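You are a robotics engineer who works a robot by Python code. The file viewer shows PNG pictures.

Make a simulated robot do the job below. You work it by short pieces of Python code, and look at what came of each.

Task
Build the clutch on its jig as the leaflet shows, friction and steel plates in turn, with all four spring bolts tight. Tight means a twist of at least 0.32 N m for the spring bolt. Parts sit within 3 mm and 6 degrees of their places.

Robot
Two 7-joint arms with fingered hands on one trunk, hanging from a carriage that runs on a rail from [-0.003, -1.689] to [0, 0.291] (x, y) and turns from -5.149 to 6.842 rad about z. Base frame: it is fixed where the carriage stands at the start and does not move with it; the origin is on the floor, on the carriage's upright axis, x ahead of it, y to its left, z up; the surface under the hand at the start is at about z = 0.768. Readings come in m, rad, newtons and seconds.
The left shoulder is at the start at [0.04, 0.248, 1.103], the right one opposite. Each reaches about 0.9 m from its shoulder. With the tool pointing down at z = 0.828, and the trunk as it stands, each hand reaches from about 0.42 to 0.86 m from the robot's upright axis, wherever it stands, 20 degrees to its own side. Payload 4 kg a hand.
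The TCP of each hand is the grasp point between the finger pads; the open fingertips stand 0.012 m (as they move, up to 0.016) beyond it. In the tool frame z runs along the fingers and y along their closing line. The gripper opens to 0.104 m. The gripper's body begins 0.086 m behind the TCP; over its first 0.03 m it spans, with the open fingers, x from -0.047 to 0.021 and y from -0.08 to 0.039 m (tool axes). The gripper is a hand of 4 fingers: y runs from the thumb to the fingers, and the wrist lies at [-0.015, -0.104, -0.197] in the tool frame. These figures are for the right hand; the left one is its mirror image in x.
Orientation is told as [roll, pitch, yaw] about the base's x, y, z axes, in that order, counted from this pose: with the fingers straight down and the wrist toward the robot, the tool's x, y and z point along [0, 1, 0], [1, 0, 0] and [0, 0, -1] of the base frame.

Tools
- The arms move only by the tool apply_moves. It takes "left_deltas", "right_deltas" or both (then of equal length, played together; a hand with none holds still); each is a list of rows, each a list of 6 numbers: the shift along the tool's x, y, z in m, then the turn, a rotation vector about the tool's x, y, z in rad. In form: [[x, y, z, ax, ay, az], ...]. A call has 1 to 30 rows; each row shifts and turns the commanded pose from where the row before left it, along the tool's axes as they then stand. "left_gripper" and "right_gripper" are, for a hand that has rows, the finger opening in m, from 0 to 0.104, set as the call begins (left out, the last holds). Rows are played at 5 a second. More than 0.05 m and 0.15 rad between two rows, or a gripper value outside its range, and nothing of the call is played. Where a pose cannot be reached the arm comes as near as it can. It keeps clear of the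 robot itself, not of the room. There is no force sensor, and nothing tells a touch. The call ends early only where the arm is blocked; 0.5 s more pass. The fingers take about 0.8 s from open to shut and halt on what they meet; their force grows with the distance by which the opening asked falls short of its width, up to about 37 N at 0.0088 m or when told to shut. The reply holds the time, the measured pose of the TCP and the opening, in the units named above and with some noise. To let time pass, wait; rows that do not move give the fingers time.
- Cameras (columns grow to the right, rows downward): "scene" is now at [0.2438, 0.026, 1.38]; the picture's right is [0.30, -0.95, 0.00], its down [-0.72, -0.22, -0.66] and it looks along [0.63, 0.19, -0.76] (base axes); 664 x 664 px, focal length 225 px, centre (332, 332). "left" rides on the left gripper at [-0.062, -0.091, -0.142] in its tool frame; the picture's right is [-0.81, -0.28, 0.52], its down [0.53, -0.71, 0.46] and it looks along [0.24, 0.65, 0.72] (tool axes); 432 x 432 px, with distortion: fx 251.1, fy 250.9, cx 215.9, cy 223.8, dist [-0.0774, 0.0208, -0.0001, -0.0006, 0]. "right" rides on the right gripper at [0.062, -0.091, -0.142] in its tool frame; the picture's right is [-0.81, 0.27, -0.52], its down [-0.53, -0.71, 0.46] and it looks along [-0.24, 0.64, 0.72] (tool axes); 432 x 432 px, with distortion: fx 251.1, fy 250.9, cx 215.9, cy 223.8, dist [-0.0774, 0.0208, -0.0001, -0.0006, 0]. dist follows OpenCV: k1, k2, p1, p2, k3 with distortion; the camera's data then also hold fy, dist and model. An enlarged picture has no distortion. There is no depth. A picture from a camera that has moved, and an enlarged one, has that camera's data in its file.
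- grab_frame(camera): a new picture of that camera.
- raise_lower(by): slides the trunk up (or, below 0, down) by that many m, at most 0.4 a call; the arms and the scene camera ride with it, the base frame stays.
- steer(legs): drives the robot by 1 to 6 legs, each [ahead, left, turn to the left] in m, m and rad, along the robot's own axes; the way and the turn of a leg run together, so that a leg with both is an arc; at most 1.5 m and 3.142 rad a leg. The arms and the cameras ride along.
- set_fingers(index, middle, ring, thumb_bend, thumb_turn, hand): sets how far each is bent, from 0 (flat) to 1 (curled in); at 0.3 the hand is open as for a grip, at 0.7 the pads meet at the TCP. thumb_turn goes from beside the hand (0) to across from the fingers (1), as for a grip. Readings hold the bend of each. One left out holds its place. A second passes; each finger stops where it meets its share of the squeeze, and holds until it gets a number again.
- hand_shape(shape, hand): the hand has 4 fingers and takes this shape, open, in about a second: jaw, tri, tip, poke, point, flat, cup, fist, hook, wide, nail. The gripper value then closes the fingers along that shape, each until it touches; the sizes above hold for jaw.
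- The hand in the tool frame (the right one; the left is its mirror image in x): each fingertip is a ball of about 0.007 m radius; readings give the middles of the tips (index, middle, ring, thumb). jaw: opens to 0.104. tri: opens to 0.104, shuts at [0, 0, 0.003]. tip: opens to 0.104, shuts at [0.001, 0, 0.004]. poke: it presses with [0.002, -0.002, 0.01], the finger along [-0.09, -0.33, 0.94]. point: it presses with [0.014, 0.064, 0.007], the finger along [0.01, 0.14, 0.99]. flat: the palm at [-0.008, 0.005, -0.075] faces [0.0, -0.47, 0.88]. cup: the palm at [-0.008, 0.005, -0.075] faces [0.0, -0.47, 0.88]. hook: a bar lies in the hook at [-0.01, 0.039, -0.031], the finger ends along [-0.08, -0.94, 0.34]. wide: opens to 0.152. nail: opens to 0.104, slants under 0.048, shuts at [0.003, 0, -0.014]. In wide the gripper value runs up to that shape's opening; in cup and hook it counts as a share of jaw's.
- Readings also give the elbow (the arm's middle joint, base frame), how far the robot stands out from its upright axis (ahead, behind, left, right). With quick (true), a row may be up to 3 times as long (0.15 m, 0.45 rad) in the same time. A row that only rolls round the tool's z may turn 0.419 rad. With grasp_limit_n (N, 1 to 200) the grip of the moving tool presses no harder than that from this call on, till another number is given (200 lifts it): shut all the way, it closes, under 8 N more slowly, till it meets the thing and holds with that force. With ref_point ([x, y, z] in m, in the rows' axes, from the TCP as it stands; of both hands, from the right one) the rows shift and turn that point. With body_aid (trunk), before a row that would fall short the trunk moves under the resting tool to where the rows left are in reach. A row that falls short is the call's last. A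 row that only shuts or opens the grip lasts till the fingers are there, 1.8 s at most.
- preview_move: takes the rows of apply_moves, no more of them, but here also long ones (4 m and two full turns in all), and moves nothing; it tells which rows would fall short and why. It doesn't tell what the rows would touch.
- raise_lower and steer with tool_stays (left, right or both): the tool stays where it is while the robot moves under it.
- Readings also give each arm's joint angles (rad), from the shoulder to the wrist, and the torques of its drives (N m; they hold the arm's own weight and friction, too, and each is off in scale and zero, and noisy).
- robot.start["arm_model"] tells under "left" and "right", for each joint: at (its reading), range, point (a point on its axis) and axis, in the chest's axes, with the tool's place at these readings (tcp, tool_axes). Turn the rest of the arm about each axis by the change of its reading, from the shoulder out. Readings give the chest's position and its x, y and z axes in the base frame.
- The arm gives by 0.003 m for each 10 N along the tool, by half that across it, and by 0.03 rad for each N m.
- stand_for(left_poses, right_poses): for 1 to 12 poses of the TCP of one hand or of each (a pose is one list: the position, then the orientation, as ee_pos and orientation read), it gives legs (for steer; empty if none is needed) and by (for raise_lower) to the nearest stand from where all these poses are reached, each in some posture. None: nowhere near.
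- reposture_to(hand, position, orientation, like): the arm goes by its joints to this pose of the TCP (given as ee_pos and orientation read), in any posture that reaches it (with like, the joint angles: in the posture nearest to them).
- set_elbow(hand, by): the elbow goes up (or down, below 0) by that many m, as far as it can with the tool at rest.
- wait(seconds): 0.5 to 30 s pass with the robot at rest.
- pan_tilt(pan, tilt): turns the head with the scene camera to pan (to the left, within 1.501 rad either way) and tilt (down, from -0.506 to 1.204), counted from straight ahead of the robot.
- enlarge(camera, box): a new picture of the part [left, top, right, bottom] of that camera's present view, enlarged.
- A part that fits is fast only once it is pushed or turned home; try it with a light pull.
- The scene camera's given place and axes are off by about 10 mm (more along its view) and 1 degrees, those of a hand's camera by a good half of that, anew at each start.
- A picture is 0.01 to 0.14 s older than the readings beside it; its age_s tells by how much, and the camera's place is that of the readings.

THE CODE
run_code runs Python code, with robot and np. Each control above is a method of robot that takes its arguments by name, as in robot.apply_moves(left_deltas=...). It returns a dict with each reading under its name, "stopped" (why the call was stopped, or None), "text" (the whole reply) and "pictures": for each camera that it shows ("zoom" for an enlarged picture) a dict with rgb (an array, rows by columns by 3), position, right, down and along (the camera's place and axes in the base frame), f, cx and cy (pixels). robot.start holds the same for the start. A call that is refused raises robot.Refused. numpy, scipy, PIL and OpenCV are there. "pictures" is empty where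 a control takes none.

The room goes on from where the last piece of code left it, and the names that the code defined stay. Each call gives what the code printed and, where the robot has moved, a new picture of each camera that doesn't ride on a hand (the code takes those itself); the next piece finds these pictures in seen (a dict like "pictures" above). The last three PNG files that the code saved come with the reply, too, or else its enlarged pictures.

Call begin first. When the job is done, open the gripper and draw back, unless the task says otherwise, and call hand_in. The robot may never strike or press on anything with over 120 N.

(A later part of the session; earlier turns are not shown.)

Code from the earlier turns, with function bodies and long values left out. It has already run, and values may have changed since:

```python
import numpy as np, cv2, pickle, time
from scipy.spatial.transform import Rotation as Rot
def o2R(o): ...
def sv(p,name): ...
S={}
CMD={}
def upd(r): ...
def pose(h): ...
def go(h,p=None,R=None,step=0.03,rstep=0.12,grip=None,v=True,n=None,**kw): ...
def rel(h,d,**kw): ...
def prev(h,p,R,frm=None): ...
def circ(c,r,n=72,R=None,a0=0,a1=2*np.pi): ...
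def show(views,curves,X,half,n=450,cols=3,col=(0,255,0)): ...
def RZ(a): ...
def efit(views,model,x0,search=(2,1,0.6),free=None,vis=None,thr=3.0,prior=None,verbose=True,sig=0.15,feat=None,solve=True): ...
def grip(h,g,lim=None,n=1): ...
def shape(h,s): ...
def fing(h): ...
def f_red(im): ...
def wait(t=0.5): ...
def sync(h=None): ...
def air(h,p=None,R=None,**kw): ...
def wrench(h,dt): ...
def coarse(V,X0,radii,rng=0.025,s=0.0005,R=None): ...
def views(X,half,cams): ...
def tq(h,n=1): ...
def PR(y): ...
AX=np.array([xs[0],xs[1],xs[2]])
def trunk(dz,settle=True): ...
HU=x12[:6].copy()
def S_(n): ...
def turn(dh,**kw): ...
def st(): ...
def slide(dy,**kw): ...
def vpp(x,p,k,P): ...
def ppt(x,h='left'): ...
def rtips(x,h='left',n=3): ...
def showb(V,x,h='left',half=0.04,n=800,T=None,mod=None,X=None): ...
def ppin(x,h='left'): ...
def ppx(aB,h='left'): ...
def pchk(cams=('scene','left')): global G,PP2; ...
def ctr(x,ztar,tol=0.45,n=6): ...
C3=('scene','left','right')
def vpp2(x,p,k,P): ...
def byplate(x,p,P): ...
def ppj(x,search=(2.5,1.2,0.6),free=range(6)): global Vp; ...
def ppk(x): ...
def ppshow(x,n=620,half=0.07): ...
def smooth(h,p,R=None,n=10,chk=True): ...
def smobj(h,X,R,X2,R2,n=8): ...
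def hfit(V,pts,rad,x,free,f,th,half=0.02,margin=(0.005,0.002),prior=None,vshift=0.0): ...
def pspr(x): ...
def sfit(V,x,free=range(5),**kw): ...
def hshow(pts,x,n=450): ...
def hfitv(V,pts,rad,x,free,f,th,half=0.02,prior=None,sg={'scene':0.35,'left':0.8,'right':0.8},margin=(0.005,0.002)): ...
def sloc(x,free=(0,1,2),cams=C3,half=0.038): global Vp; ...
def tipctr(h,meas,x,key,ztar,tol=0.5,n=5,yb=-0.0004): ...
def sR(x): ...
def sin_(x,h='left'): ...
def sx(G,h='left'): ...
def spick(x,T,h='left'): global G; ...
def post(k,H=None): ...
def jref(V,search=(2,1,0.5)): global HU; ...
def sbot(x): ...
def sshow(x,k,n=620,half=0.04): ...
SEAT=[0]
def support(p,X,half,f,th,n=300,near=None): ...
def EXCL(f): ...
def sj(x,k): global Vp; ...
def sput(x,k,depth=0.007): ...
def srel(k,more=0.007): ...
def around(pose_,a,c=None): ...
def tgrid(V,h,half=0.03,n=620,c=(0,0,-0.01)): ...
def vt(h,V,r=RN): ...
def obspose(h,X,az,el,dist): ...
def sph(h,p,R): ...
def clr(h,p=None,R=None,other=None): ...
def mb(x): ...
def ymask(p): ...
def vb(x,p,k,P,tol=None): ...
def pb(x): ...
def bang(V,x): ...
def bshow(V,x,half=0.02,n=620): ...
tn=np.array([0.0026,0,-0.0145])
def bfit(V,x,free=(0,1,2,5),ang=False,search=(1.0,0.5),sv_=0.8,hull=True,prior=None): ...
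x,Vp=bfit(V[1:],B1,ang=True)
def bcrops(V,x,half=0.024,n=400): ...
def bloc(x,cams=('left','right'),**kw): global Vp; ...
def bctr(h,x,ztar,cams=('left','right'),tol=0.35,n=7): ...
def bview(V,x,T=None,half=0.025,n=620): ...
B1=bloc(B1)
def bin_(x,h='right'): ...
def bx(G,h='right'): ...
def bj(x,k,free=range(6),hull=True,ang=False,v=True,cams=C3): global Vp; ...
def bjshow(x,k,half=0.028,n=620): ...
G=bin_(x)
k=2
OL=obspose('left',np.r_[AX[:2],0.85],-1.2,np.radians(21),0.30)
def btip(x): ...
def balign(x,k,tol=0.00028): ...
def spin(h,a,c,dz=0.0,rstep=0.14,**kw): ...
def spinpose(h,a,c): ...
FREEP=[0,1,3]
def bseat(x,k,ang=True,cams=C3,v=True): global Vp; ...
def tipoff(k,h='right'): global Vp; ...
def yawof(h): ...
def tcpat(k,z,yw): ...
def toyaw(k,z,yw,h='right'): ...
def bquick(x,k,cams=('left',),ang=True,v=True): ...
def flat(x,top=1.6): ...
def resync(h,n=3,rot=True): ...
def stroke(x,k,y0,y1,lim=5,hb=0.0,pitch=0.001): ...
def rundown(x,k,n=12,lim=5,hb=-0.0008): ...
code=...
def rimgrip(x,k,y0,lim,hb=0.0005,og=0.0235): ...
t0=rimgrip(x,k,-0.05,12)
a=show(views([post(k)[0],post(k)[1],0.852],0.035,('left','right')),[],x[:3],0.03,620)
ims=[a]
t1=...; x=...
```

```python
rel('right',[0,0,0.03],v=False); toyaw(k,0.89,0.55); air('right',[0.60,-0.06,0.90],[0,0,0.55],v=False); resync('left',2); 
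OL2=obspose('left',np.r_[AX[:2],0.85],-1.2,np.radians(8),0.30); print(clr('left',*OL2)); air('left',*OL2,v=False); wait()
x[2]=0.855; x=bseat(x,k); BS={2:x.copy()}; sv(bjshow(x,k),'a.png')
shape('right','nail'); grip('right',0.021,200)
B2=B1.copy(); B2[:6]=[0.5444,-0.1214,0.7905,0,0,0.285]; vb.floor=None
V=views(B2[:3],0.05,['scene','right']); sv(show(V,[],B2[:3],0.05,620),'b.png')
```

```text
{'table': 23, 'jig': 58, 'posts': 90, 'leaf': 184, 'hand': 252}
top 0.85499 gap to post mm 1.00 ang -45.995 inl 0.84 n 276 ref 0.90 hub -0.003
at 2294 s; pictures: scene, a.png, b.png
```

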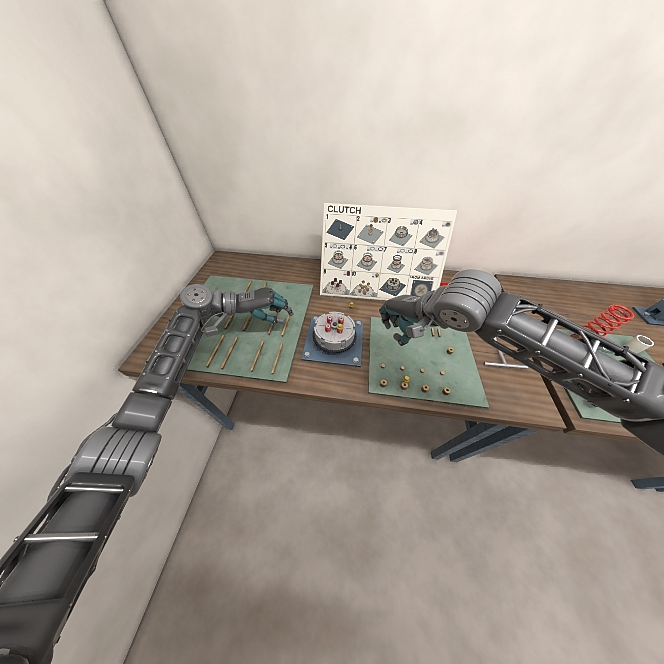

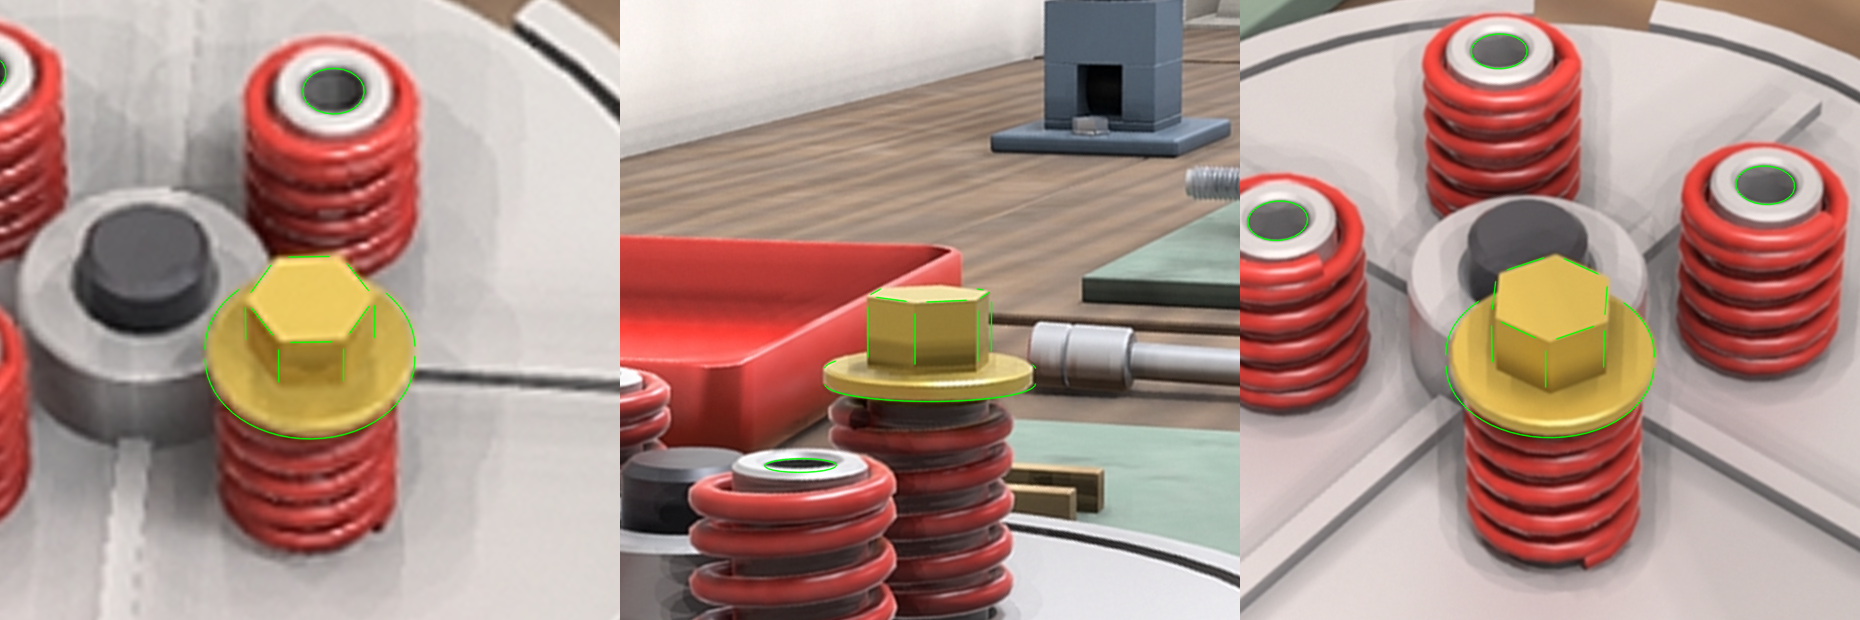

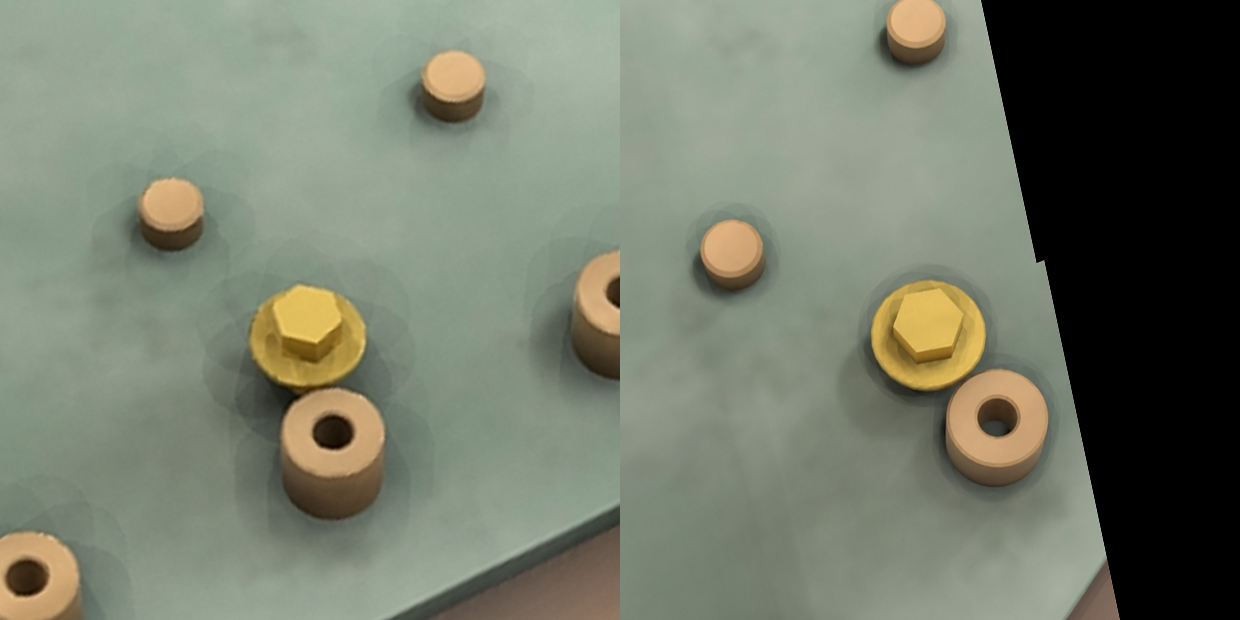

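```python
YTH=135; Rn2=o2R([0.12,0,1.55])
air('left',[0.56,0.20,0.93],[0,-0.4,-0.95],v=False)
air('right',B2[:3]+[0,0,0.07]-Rn2@tn,Rn2,v=False)
pl,Rl=obspose('left',B2[:3]-[0,0,0.006],-0.8,np.radians(28),0.31); print(pl,clr('left',pl,Rl),prev('left',pl,Rl)[:60])
air('left',pl+[0,0,0.08],Rl,v=False); air('left',pl+[0,0,0.008],Rl,v=False); upd(robot.pan_tilt(pan=-0.2,tilt=1.0))
air('right',B2[:3]+[0,0,0.025]-Rn2@tn,Rn2,v=False); wait(); st()
B2=bloc(B2,C3,ang=True); print(B2[:6].round(4),bfit.inl)
V=views(B2[:3]+[-0.01,-0.015,0],0.06,C3)
for c0 in ([0.5255,-0.117,0.783],[0.5255,-0.168,0.783]):
    c=coarse(V,c0,[0.0033,0.008],rng=0.012); z=efit(V,lambda z:[circ(z[:3],0.0033,20),circ(z[:3],0.008,30)],c,search=(2,1,0.5),verbose=False); print(z.round(4),efit.inl)
sv(show(V,[],B2[:3]+[-0.01,-0.015,0],0.06,620),'a.png'); sv(bview(Vp,B2),'b.png')
```

```text
[0.4903 0.0233 0.8254] {'table': 15, 'jig': 87, 'posts': 109, 'leaf': 334, 'hand': 68} every row is in reach
left fingertips at the last pose, as n
chest [-0.0006, 0.0259, 1.0646] hd 0.071 elbows [0.2152, 0.4271, 0.8497] [0.2934, -0.4313, 0.9972] so [0.616, 0.094, 0.461, 0.553]
[ 0.5441 -0.121   0.7907  0.      0.      0.2738] 0.8758620689655172
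[ 0.5265 -0.1161  0.7827] 0.7114093959731543
[ 0.5263 -0.1713  0.7825] 0.6137931034482759
at 2304 s; pictures: scene, a.png, b.png
```

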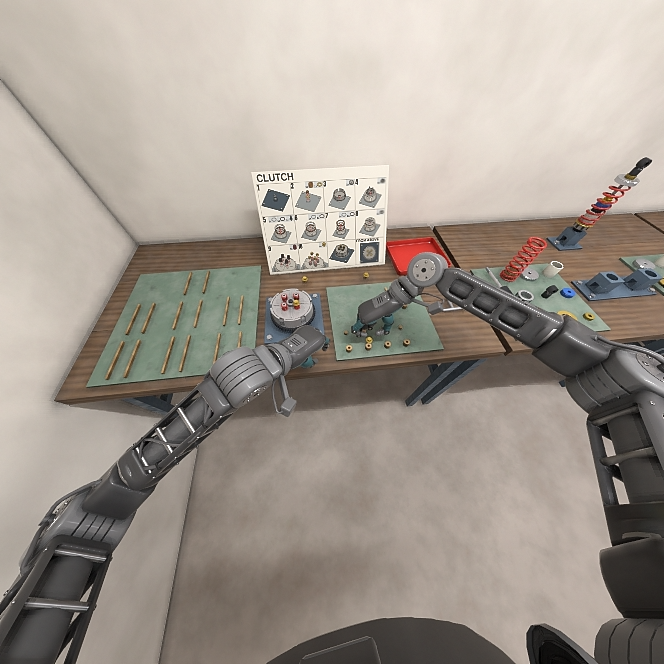

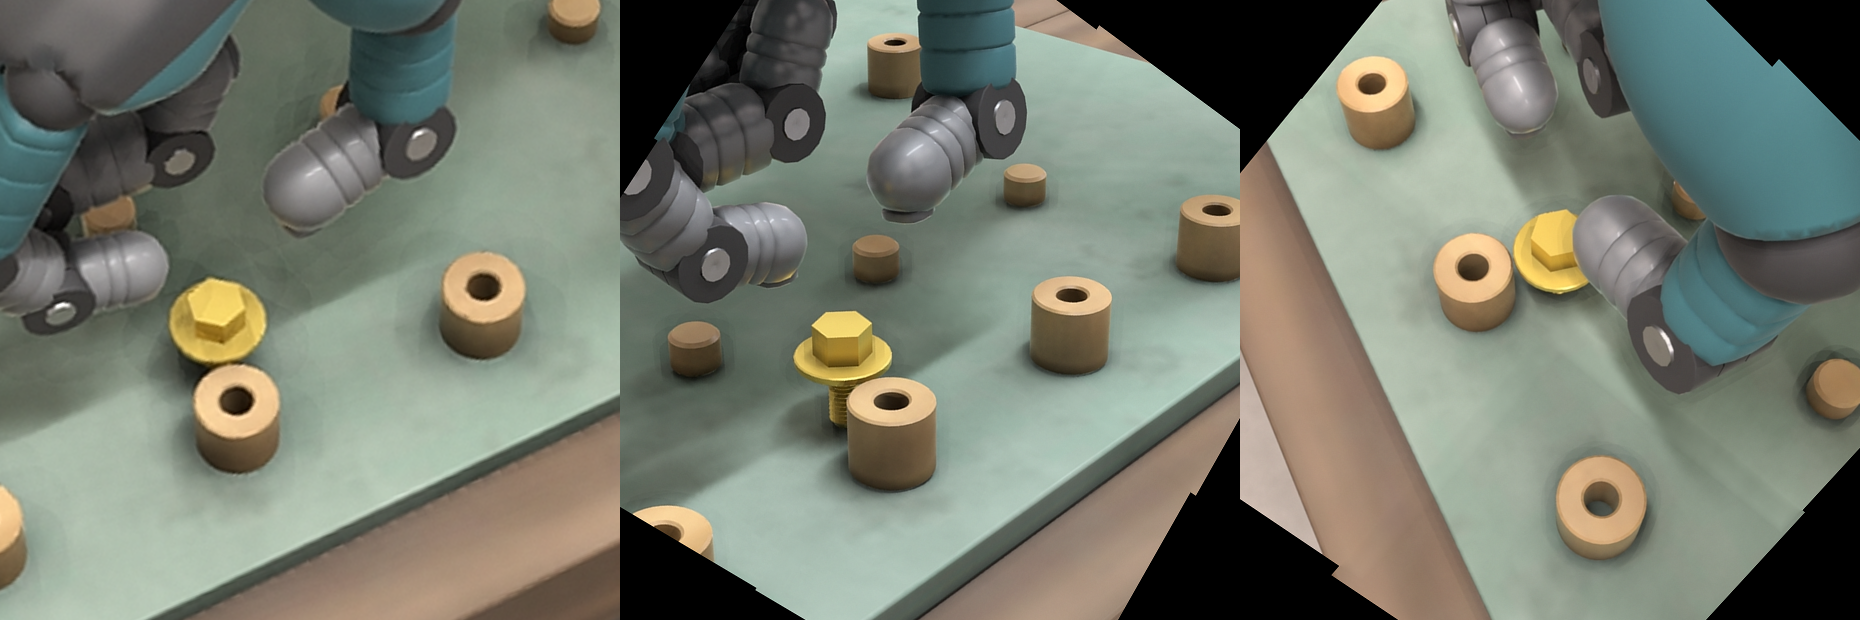

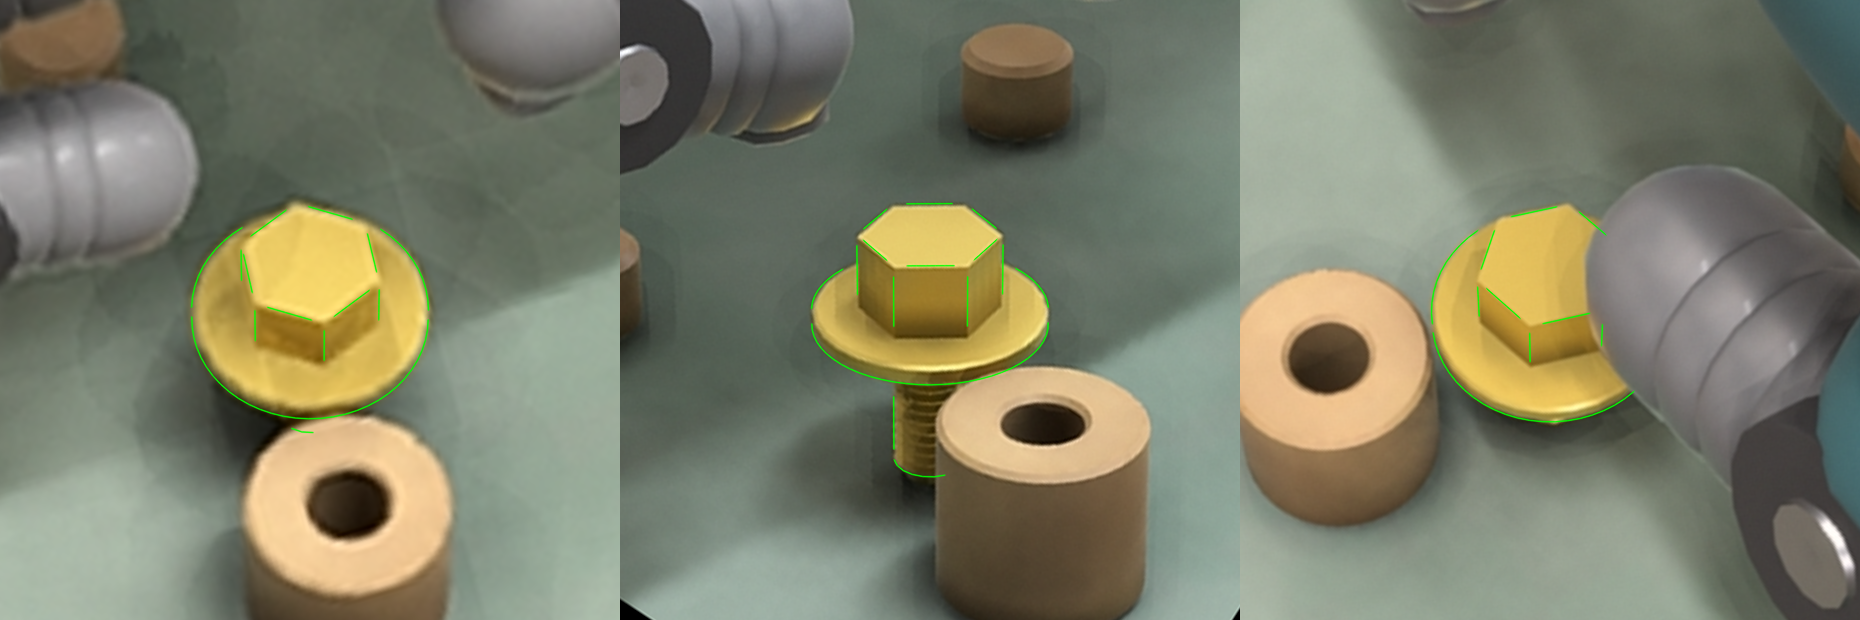

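```python
code='''
def bpick(B,cams=C3):
    global G
    B,T=bctr('right',B,17,cams); Ry=o2R([0,0,yawof('right')])
    trunk(-(T[0,2]-B[2]+0.0075-0.0095)); B=bloc(B,cams); T=vt('right',Vp); e=(T-B[:3]+[0,0,0.0075])@Ry*1000; print(e.round(1).tolist())
    if abs(e[:,0].mean())>1.3 or abs(e[:,1].mean())>1.1: sv(bview(Vp,B,T),'a.png'); print('not centred'); return B,False
    trunk(-((T[0,2]+T[1,2]-0.0017)/2-B[2]+0.0075-0.0036)); B=bloc(B,cams); T=vt('right',Vp); print(((T-B[:3]+[0,0,0.0075])@Ry*1000).round(1).tolist()); a=bview(Vp,B,T,n=500)
    grip('right',0.009,4); wait(); x=bloc(B,cams,free=range(6)); print(x[:6].round(4),'%.2f'%bfit.inl)
    trunk(0.003); x[2]+=0.003; x=bloc(x,cams,free=range(6)); print(x[:6].round(4),'%.2f'%bfit.inl); fing('right')
    sv(np.vstack([a,bview(Vp,x,None,n=500)]),'a.png'); G=bin_(x); print((G[0]*1000).round(1)); return x,True
'''
open('lib49.py','w').write(code); exec(code)
x,ok=bpick(B2)
```

```text
bolt [ 0.5441 -0.121   0.7907] inl 0.89 tips off along -1.31 across -0.81 h [31.1 32.4] dist 35.8
bolt [ 0.5442 -0.121   0.7907] inl 0.83 tips off along 0.94 across 0.49 h [16.3 17.3] dist 35.5
bolt [ 0.5438 -0.1208  0.7911] inl 0.84 tips off along -0.40 across -0.47 h [17.3 18.5] dist 35.5
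bolt [ 0.5443 -0.1211  0.7903] inl 0.84 tips off along -0.22 across -0.05 h [15.8 17. ] dist 35.4
[[0.2, 17.6, -9.4], [-0.7, -17.8, -10.5]]
[[0.3, 17.7, -3.7], [-0.5, -17.5, -4.6]]
[ 0.544  -0.1213  0.7913  0.0198 -0.0155  0.2735] 0.82
[ 0.5434 -0.122   0.7933  0.0251 -0.033   0.2775] 0.81
right nail gap 0.0136 bend [0.73, 0.98, 0.99, 0.5, 1.0] tips mm [[2.6, 13.4, -13.7], [-9.1, -3.7, -54.2], [-25.5, -6.2, -61.6], [2.7, -15.7, -14.9]]
[  3.5  -1.8 -17. ]
at 2313 s; pictures: scene, a.png
```

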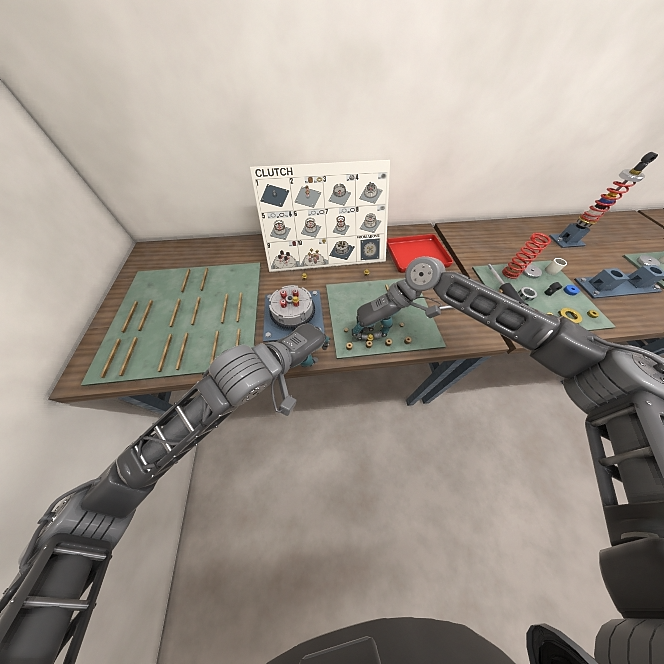

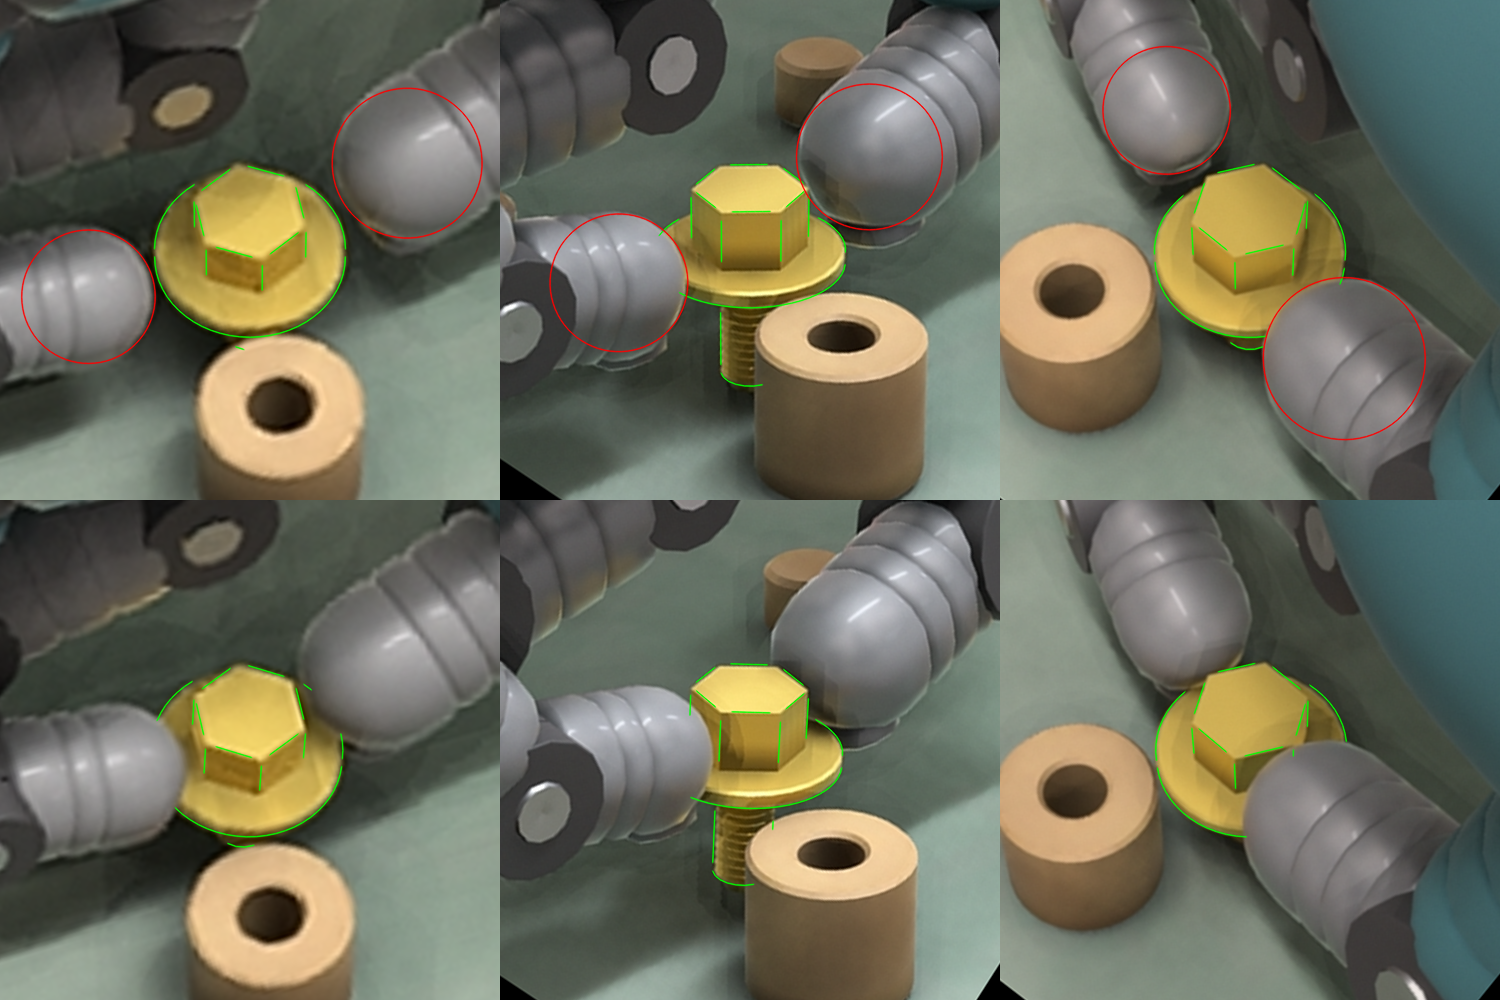

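```python
code='''
def EXCL(f):
    if f is f_red: return [(pspr(np.r_[post(k)[:2],0.8353,0,0,0.0072,0.0185]),0.0024) for k in SEAT]
    o=[]
    for k,b in BS.items():
        if k==KCUR: continue
        b=b.copy(); b[:2]=post(k)[:2]; o.append((pb(b)[:-19],0.0015))
    return o
def binsert(x,k,maxd=0.0095):
    x=balign(x,k,tol=0.0004); a=bjshow(x,k); vb.floor=0.8465; t0=tq('right',3); ok=False
    for zt in (0.0,-0.0015,-0.0035,-0.006,-0.008,-0.009,-0.0097):
        if zt<-maxd-0.0003: break
        dz=zt-(btip(x)-post(k))[2]; trunk(dz); F=wrench('right',tq('right',2)-t0); x=x.copy(); x[2]+=dz; x=bj(x,k,hull=False); print('F',F[:3].round(2)); dep=-(btip(x)-post(k))[2]
        if F[2]>1.0 or np.linalg.norm(x[3:5])>0.08: break
    sv(np.vstack([a,bjshow(x,k)]),'a.png'); return x,dep
'''
open('lib50.py','w').write(code); exec(code); YTH=110; k=KCUR=0
sync(); smooth('right',[0.55,-0.125,0.89],None,n=8); air('left',[0.52,0.10,0.92],Rl,v=False); air('left',[0.62,0.25,0.92],OL[1],v=False); air('left',*OL,v=False); upd(robot.pan_tilt(pan=0.05,tilt=0.9))
x=bx(G); smobj('right',x[:3],PR(x),post(k)+[0,0,0.0225+0.016],RZ(x[5]-0.2),n=14); wait(); print(clr('right')); st()
x=bj(bx(G),k); sv(bjshow(x,k),'a.png'); print(S["right joints allow a turn about the tool's z of"],S['right_joint angles'])
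```

```text
Traceback (most recent call last):
  File "code267", line 19, in <module>
    x=bx(G); smobj('right',x[:3],PR(x),post(k)+[0,0,0.0225+0.016],RZ(x[5]-0.2),n=14); wait(); print(clr('right')); st()
             ~~~~~^^^^^^^^^^^^^^^^^^^^^^^^^^^^^^^^^^^^^^^^^^^^^^^^^^^^^^^^^^^^^^^^^^
RuntimeError: right hand would fall short: row 6 (row 6: the arm is stretched; short by 0.008 m and 0.0 rad; no clear posture reaches the last pose from here; it does with the tool turned by [0.279, -0.436, -0.052] rad about the base axes; with body_aid the robot looks for a place from which the rows are in reach)
right fingertips at the last pose, as now bent (base frame): [[0.687, 0.12, 0.882], [0.7, 0.1, 0.92], [0.718, 0.095, 0.927], [0.681, 0.092, 0.884]]
at 2320 s; pictures: scene
```

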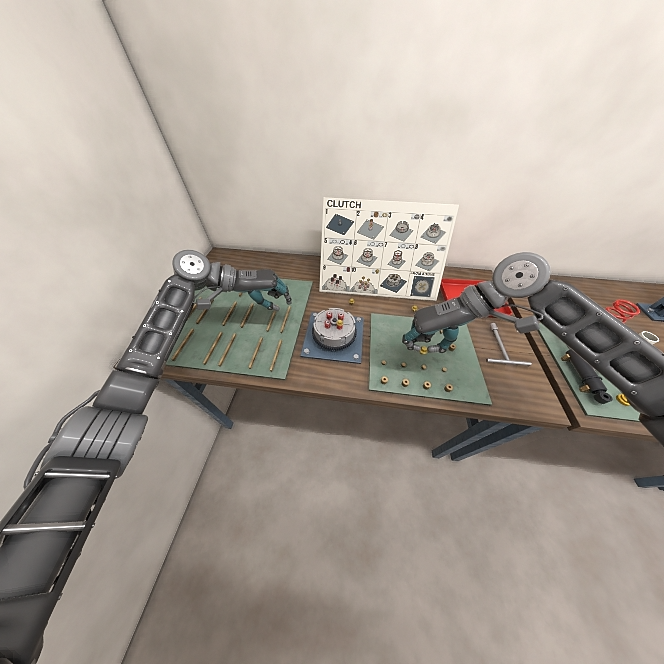

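```python
turn(0.16,tool_stays='both'); slide(0.02,tool_stays='both'); upd(robot.pan_tilt(pan=-0.1,tilt=0.9))
x=bx(G); smobj('right',x[:3],PR(x),post(k)+[0,0,0.0225+0.016],RZ(x[5]-0.2),n=14); wait(); print(clr('right')); st()
x=bj(bx(G),k); sv(bjshow(x,k),'a.png'); print(S["right joints allow a turn about the tool's z of"],S['right_joint angles'])
```

```text
chest [0.0006, 0.0269, 1.0529] hd 0.231 elbows [0.2763, 0.3921, 0.9591] [0.3131, -0.4489, 1.0292] so [0.75, 0.094, 0.364, 0.606]
chest [0.0011, 0.047, 1.054] hd 0.231 elbows [0.2753, 0.402, 0.9541] [0.3057, -0.4358, 1.0292] so [0.746, 0.094, 0.36, 0.611]
{'table': 62, 'jig': 22, 'posts': -11, 'leaf': 178, 'hand': 48}
chest [-0.0002, 0.0457, 1.0518] hd 0.231 elbows [0.2777, 0.4018, 0.9524] [0.4208, -0.2068, 1.0234] so [0.747, 0.094, 0.36, 0.418]
tip-post mm [ 0.13 -1.02 16.29] tilt [-0.047  0.005] ang 0.123 inl 0.91 n 277 ref 0.90 hub -0.002 gap 0.0137
[2.443, -0.349] [1.461, 0.38, -1.281, 0.89, 1.815, -1.279, -0.635]
at 2329 s; pictures: scene, a.png
```

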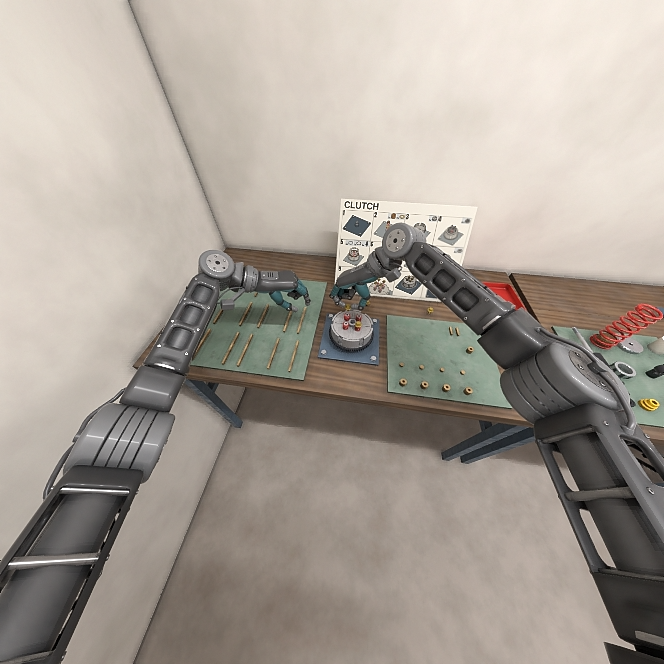

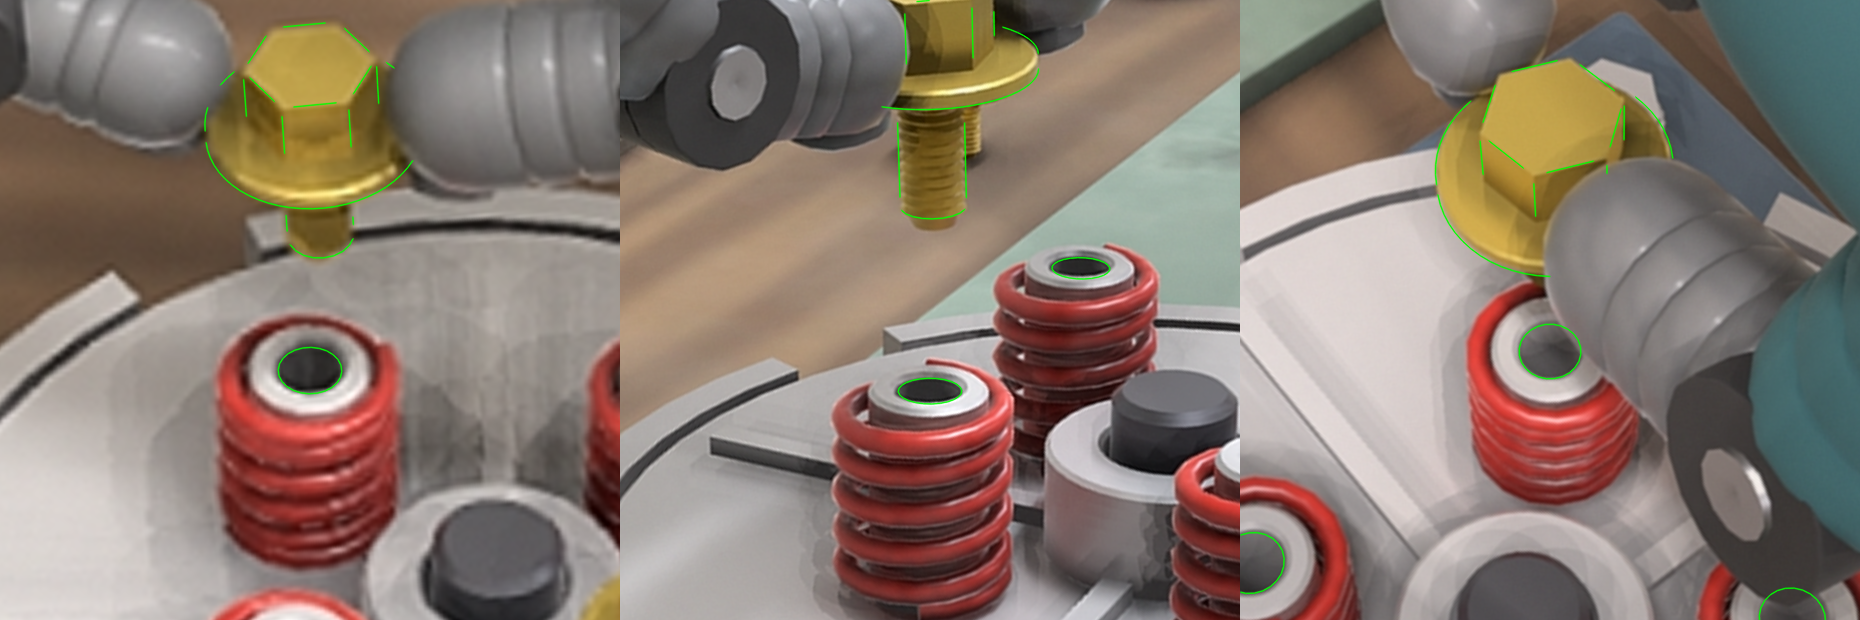

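```python
x,dep=binsert(x,k); print(dep)
```

```text
tip-post mm [-0.02  0.35  2.96] tilt [-0.003  0.01 ] ang 0.123 inl 0.82 n 273 ref 0.89 hub -0.002 gap 0.0137
aligned after 0 e mm [-0.    0.36]
tip-post mm [-0.13  0.49 -0.43] tilt [0.003 0.009] ang 0.114 inl 0.68 n 237 ref 0.78 hub -0.001 gap 0.0137
F [0.03 0.05 0.  ]
tip-post mm [ 0.15  0.15 -1.48] tilt [-0.004  0.004] ang 0.115 inl 0.81 n 248 ref 0.87 hub 0.002 gap 0.0137
F [ 0.14 -0.19 -0.04]
tip-post mm [-0.05  0.03 -3.53] tilt [-0.011  0.007] ang 0.116 inl 0.82 n 247 ref 0.83 hub -0.001 gap 0.0137
F [ 0.11 -0.2   0.12]
tip-post mm [ 0.93 -0.68 -5.79] tilt [-0.029 -0.017] ang 0.063 inl 0.77 n 237 ref 0.85 hub -0.001 gap 0.0137
F [ 0.11  0.05 -0.23]
tip-post mm [ 0.11 -0.11 -8.95] tilt [-0.012 -0.   ] ang 0.113 inl 0.86 n 241 ref 0.86 hub -0.006 gap 0.0137
F [ 0.38 -0.35 -0.73]
tip-post mm [-0.03 -0.11 -9.02] tilt [-0.014  0.006] ang 0.112 inl 0.85 n 245 ref 0.87 hub -0.008 gap 0.0137
F [ 0.22 -0.16 -0.54]
tip-post mm [ 0.1  -0.13 -8.99] tilt [-0.016 -0.001] ang 0.107 inl 0.85 n 246 ref 0.88 hub -0.008 gap 0.0137
F [ 0.22 -0.05  0.05]
0.008989147355935367
at 2347 s; pictures: scene, a.png
```

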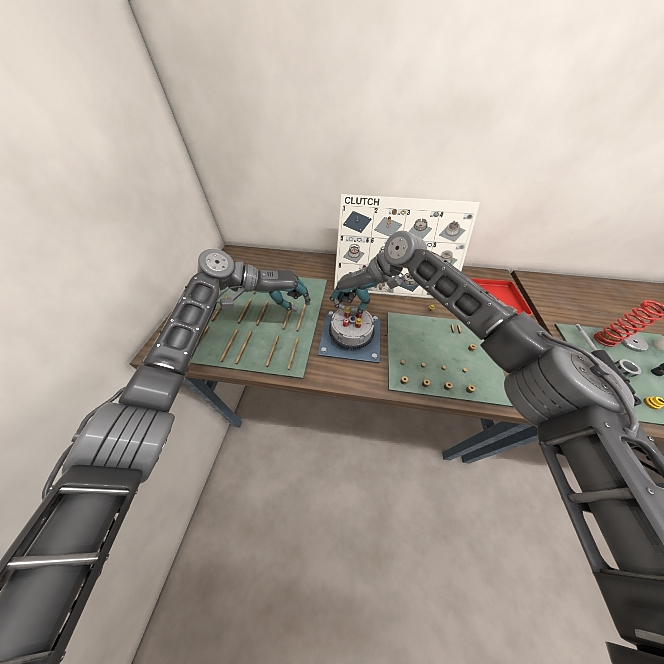

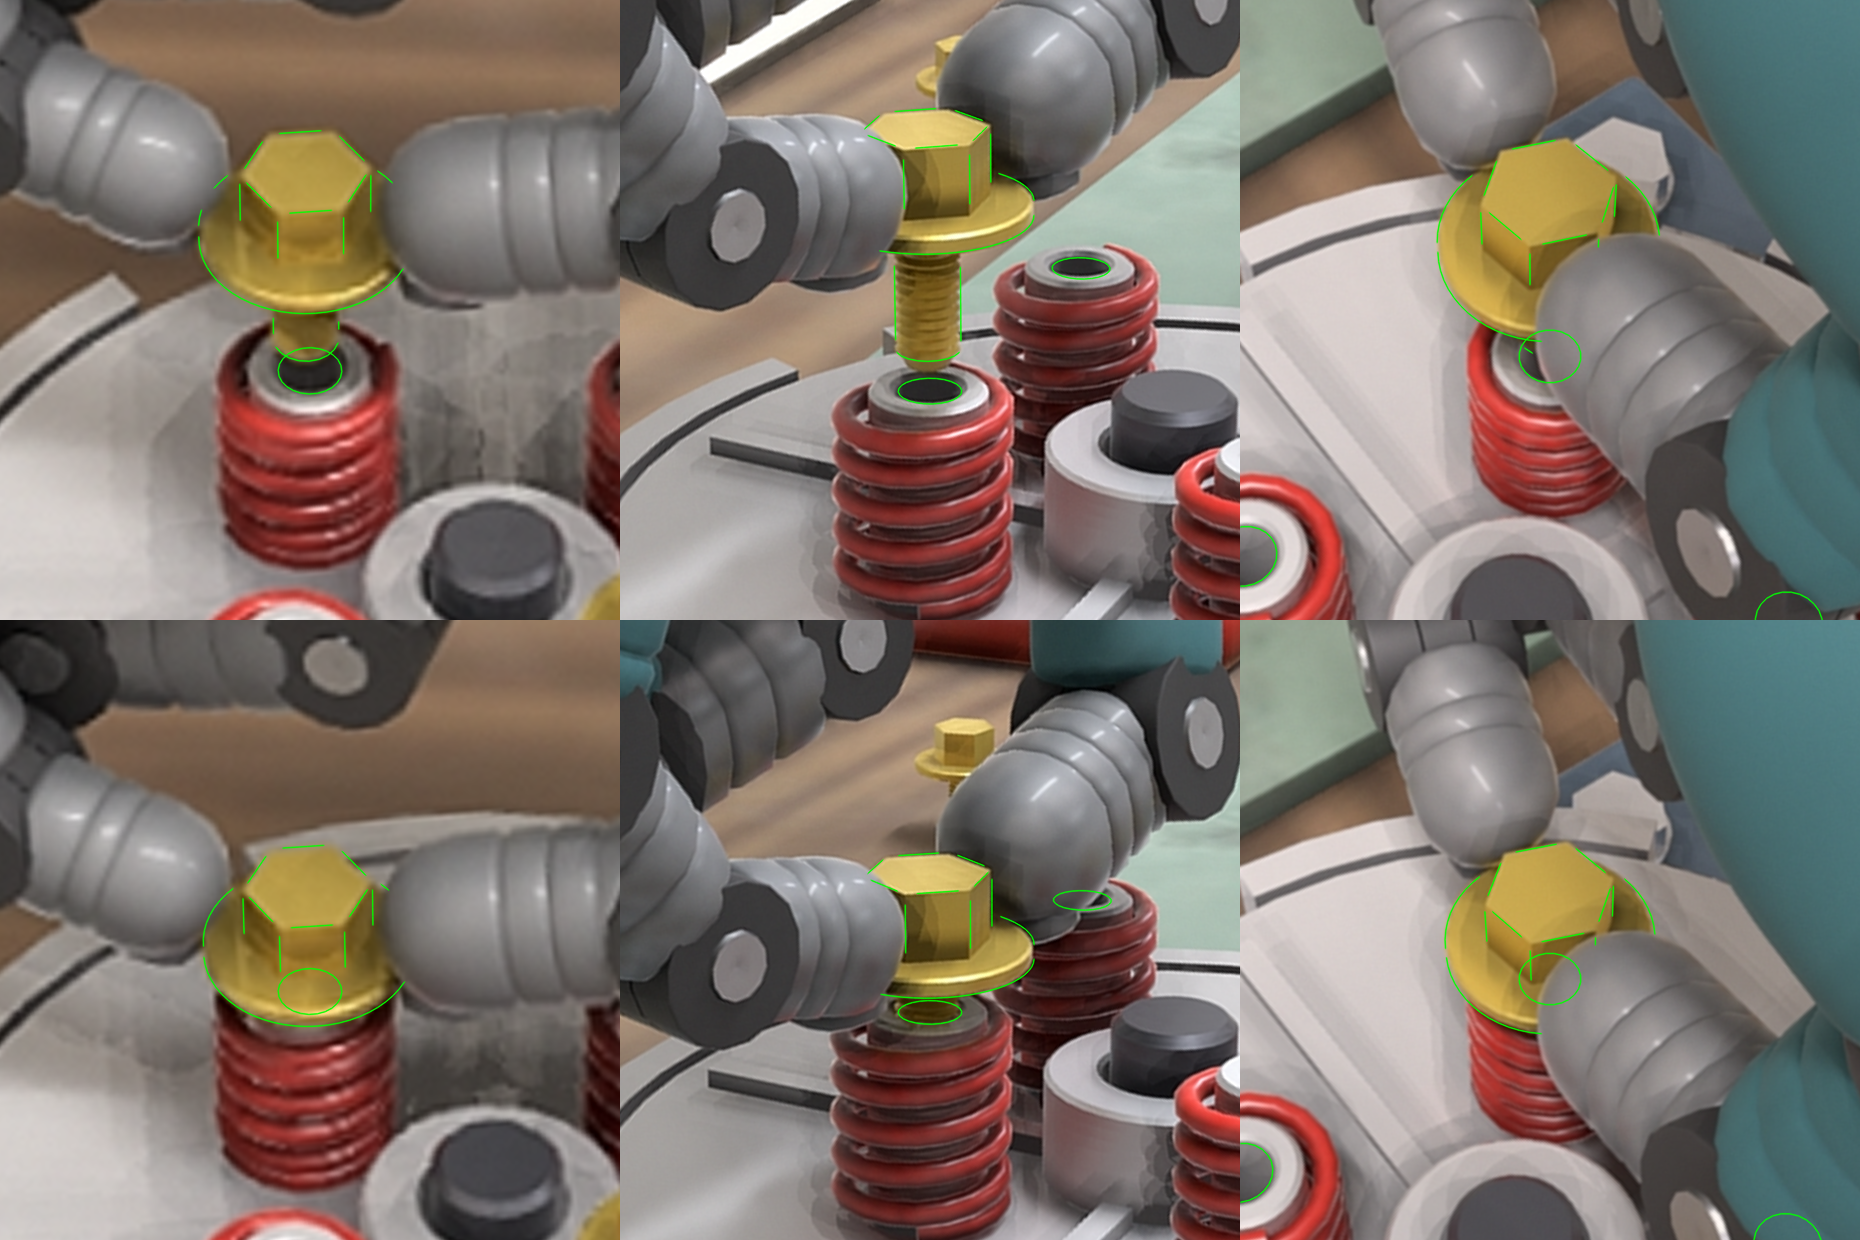

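```python
code='''
def torun(x,k):
    grip('right',0.021,200); wait(); trunk(0.018); sync(); rel('right',[0,0,0.025],v=False)
    air('right',post(k)+[0,-0.025,0.06],[0,0,1.2],v=False); shape('right','tip'); grip('right',0.016); wait()
    FREEP.remove(k); x=bseat(x,k); BS[k]=x.copy()
    go('right',tcpat(k,x[2]+0.02,1.2),[0,0,1.2],v=False); resync('right',3); go('right',tcpat(k,x[2]+0.012,1.2),[0,0,1.2],v=False); return x
def rundown(x,k,n=16,lim=5,hb=-0.0018,ymin=-0.7):
    stall=0
    for i in range(n):
        z0=x[2]; y0=flat(x,1.65); x,W=stroke(x,k,y0,max(y0-2.094,ymin),lim=lim,hb=hb); BS[k]=x.copy()
        stall=stall+1 if z0-x[2]<0.0001 else 0
        if abs(W[5])>0.14 or stall>=3 or (stall and x[2]-0.0085-HU[2]<0.00115): break
    sv(show(stroke.V,[],x[:3],0.03,620),'b.png'); sv(bjshow(x,k),'a.png'); return x
'''
open('lib51.py','w').write(code); exec(code)
OL3=obspose('left',np.r_[AX[:2],0.85],-1.15,np.radians(21),0.335); air('left',*OL3,v=False)
x=torun(x,k); print(clr('right',tcpat(k,0.86,-0.7),o2R([0,0,-0.7])),prev('right',tcpat(k,0.86,1.65),[0,0,1.65])[:50],prev('right',tcpat(k,0.86,-0.7),[0,0,-0.7])[:50])
x=rundown(x,k,n=4)
```

```text
top 0.85909 gap to post mm 5.11 ang 0.061 inl 0.86 n 291 ref 0.89 hub -0.005
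{'table': 56, 'jig': 16, 'posts': -11, 'leaf': 178, 'hand': 12} every row is in reach
right fingertips at the last every row is in reach
right fingertips at the last
gap 4.74 slip 0.16 inl 0.84 W [-1.14 -0.13  1.96 -0.12 -0.09 -0.  ] g 0.007 0.0042 drift [1.2 1.6 0. ] er [-0.  -1.3 -0.4] cz 1.0639 el 1.0567 t 2369
gap 4.39 slip 0.13 inl 0.91 W [-0.55  1.93 -0.26 -0.25 -0.07 -0.06] g 0.0096 0.0091 drift [ 1.2 -0.4 -0.2] er [-0.2 -0.5  0.3] cz 1.0685 el 1.0634 t 2381
gap 4.21 slip 0.18 inl 0.75 W [ 0.25 -0.36  2.25  0.13  0.03  0.04] g 0.0085 0.0085 drift [ 0.8 -0.7  0.6] er [-1.2  0.6 -1.5] cz 1.0698 el 1.0615 t 2392
gap 3.87 slip 0.15 inl 0.86 W [-0.9   0.51  2.16 -0.02  0.    0.02] g 0.0113 0.0087 drift [-1.1  0.7  1.5] er [ 1.  -0.6 -1.9] cz 1.0763 el 1.0705 t 2405
at 2405 s; pictures: scene, b.png, a.png
```

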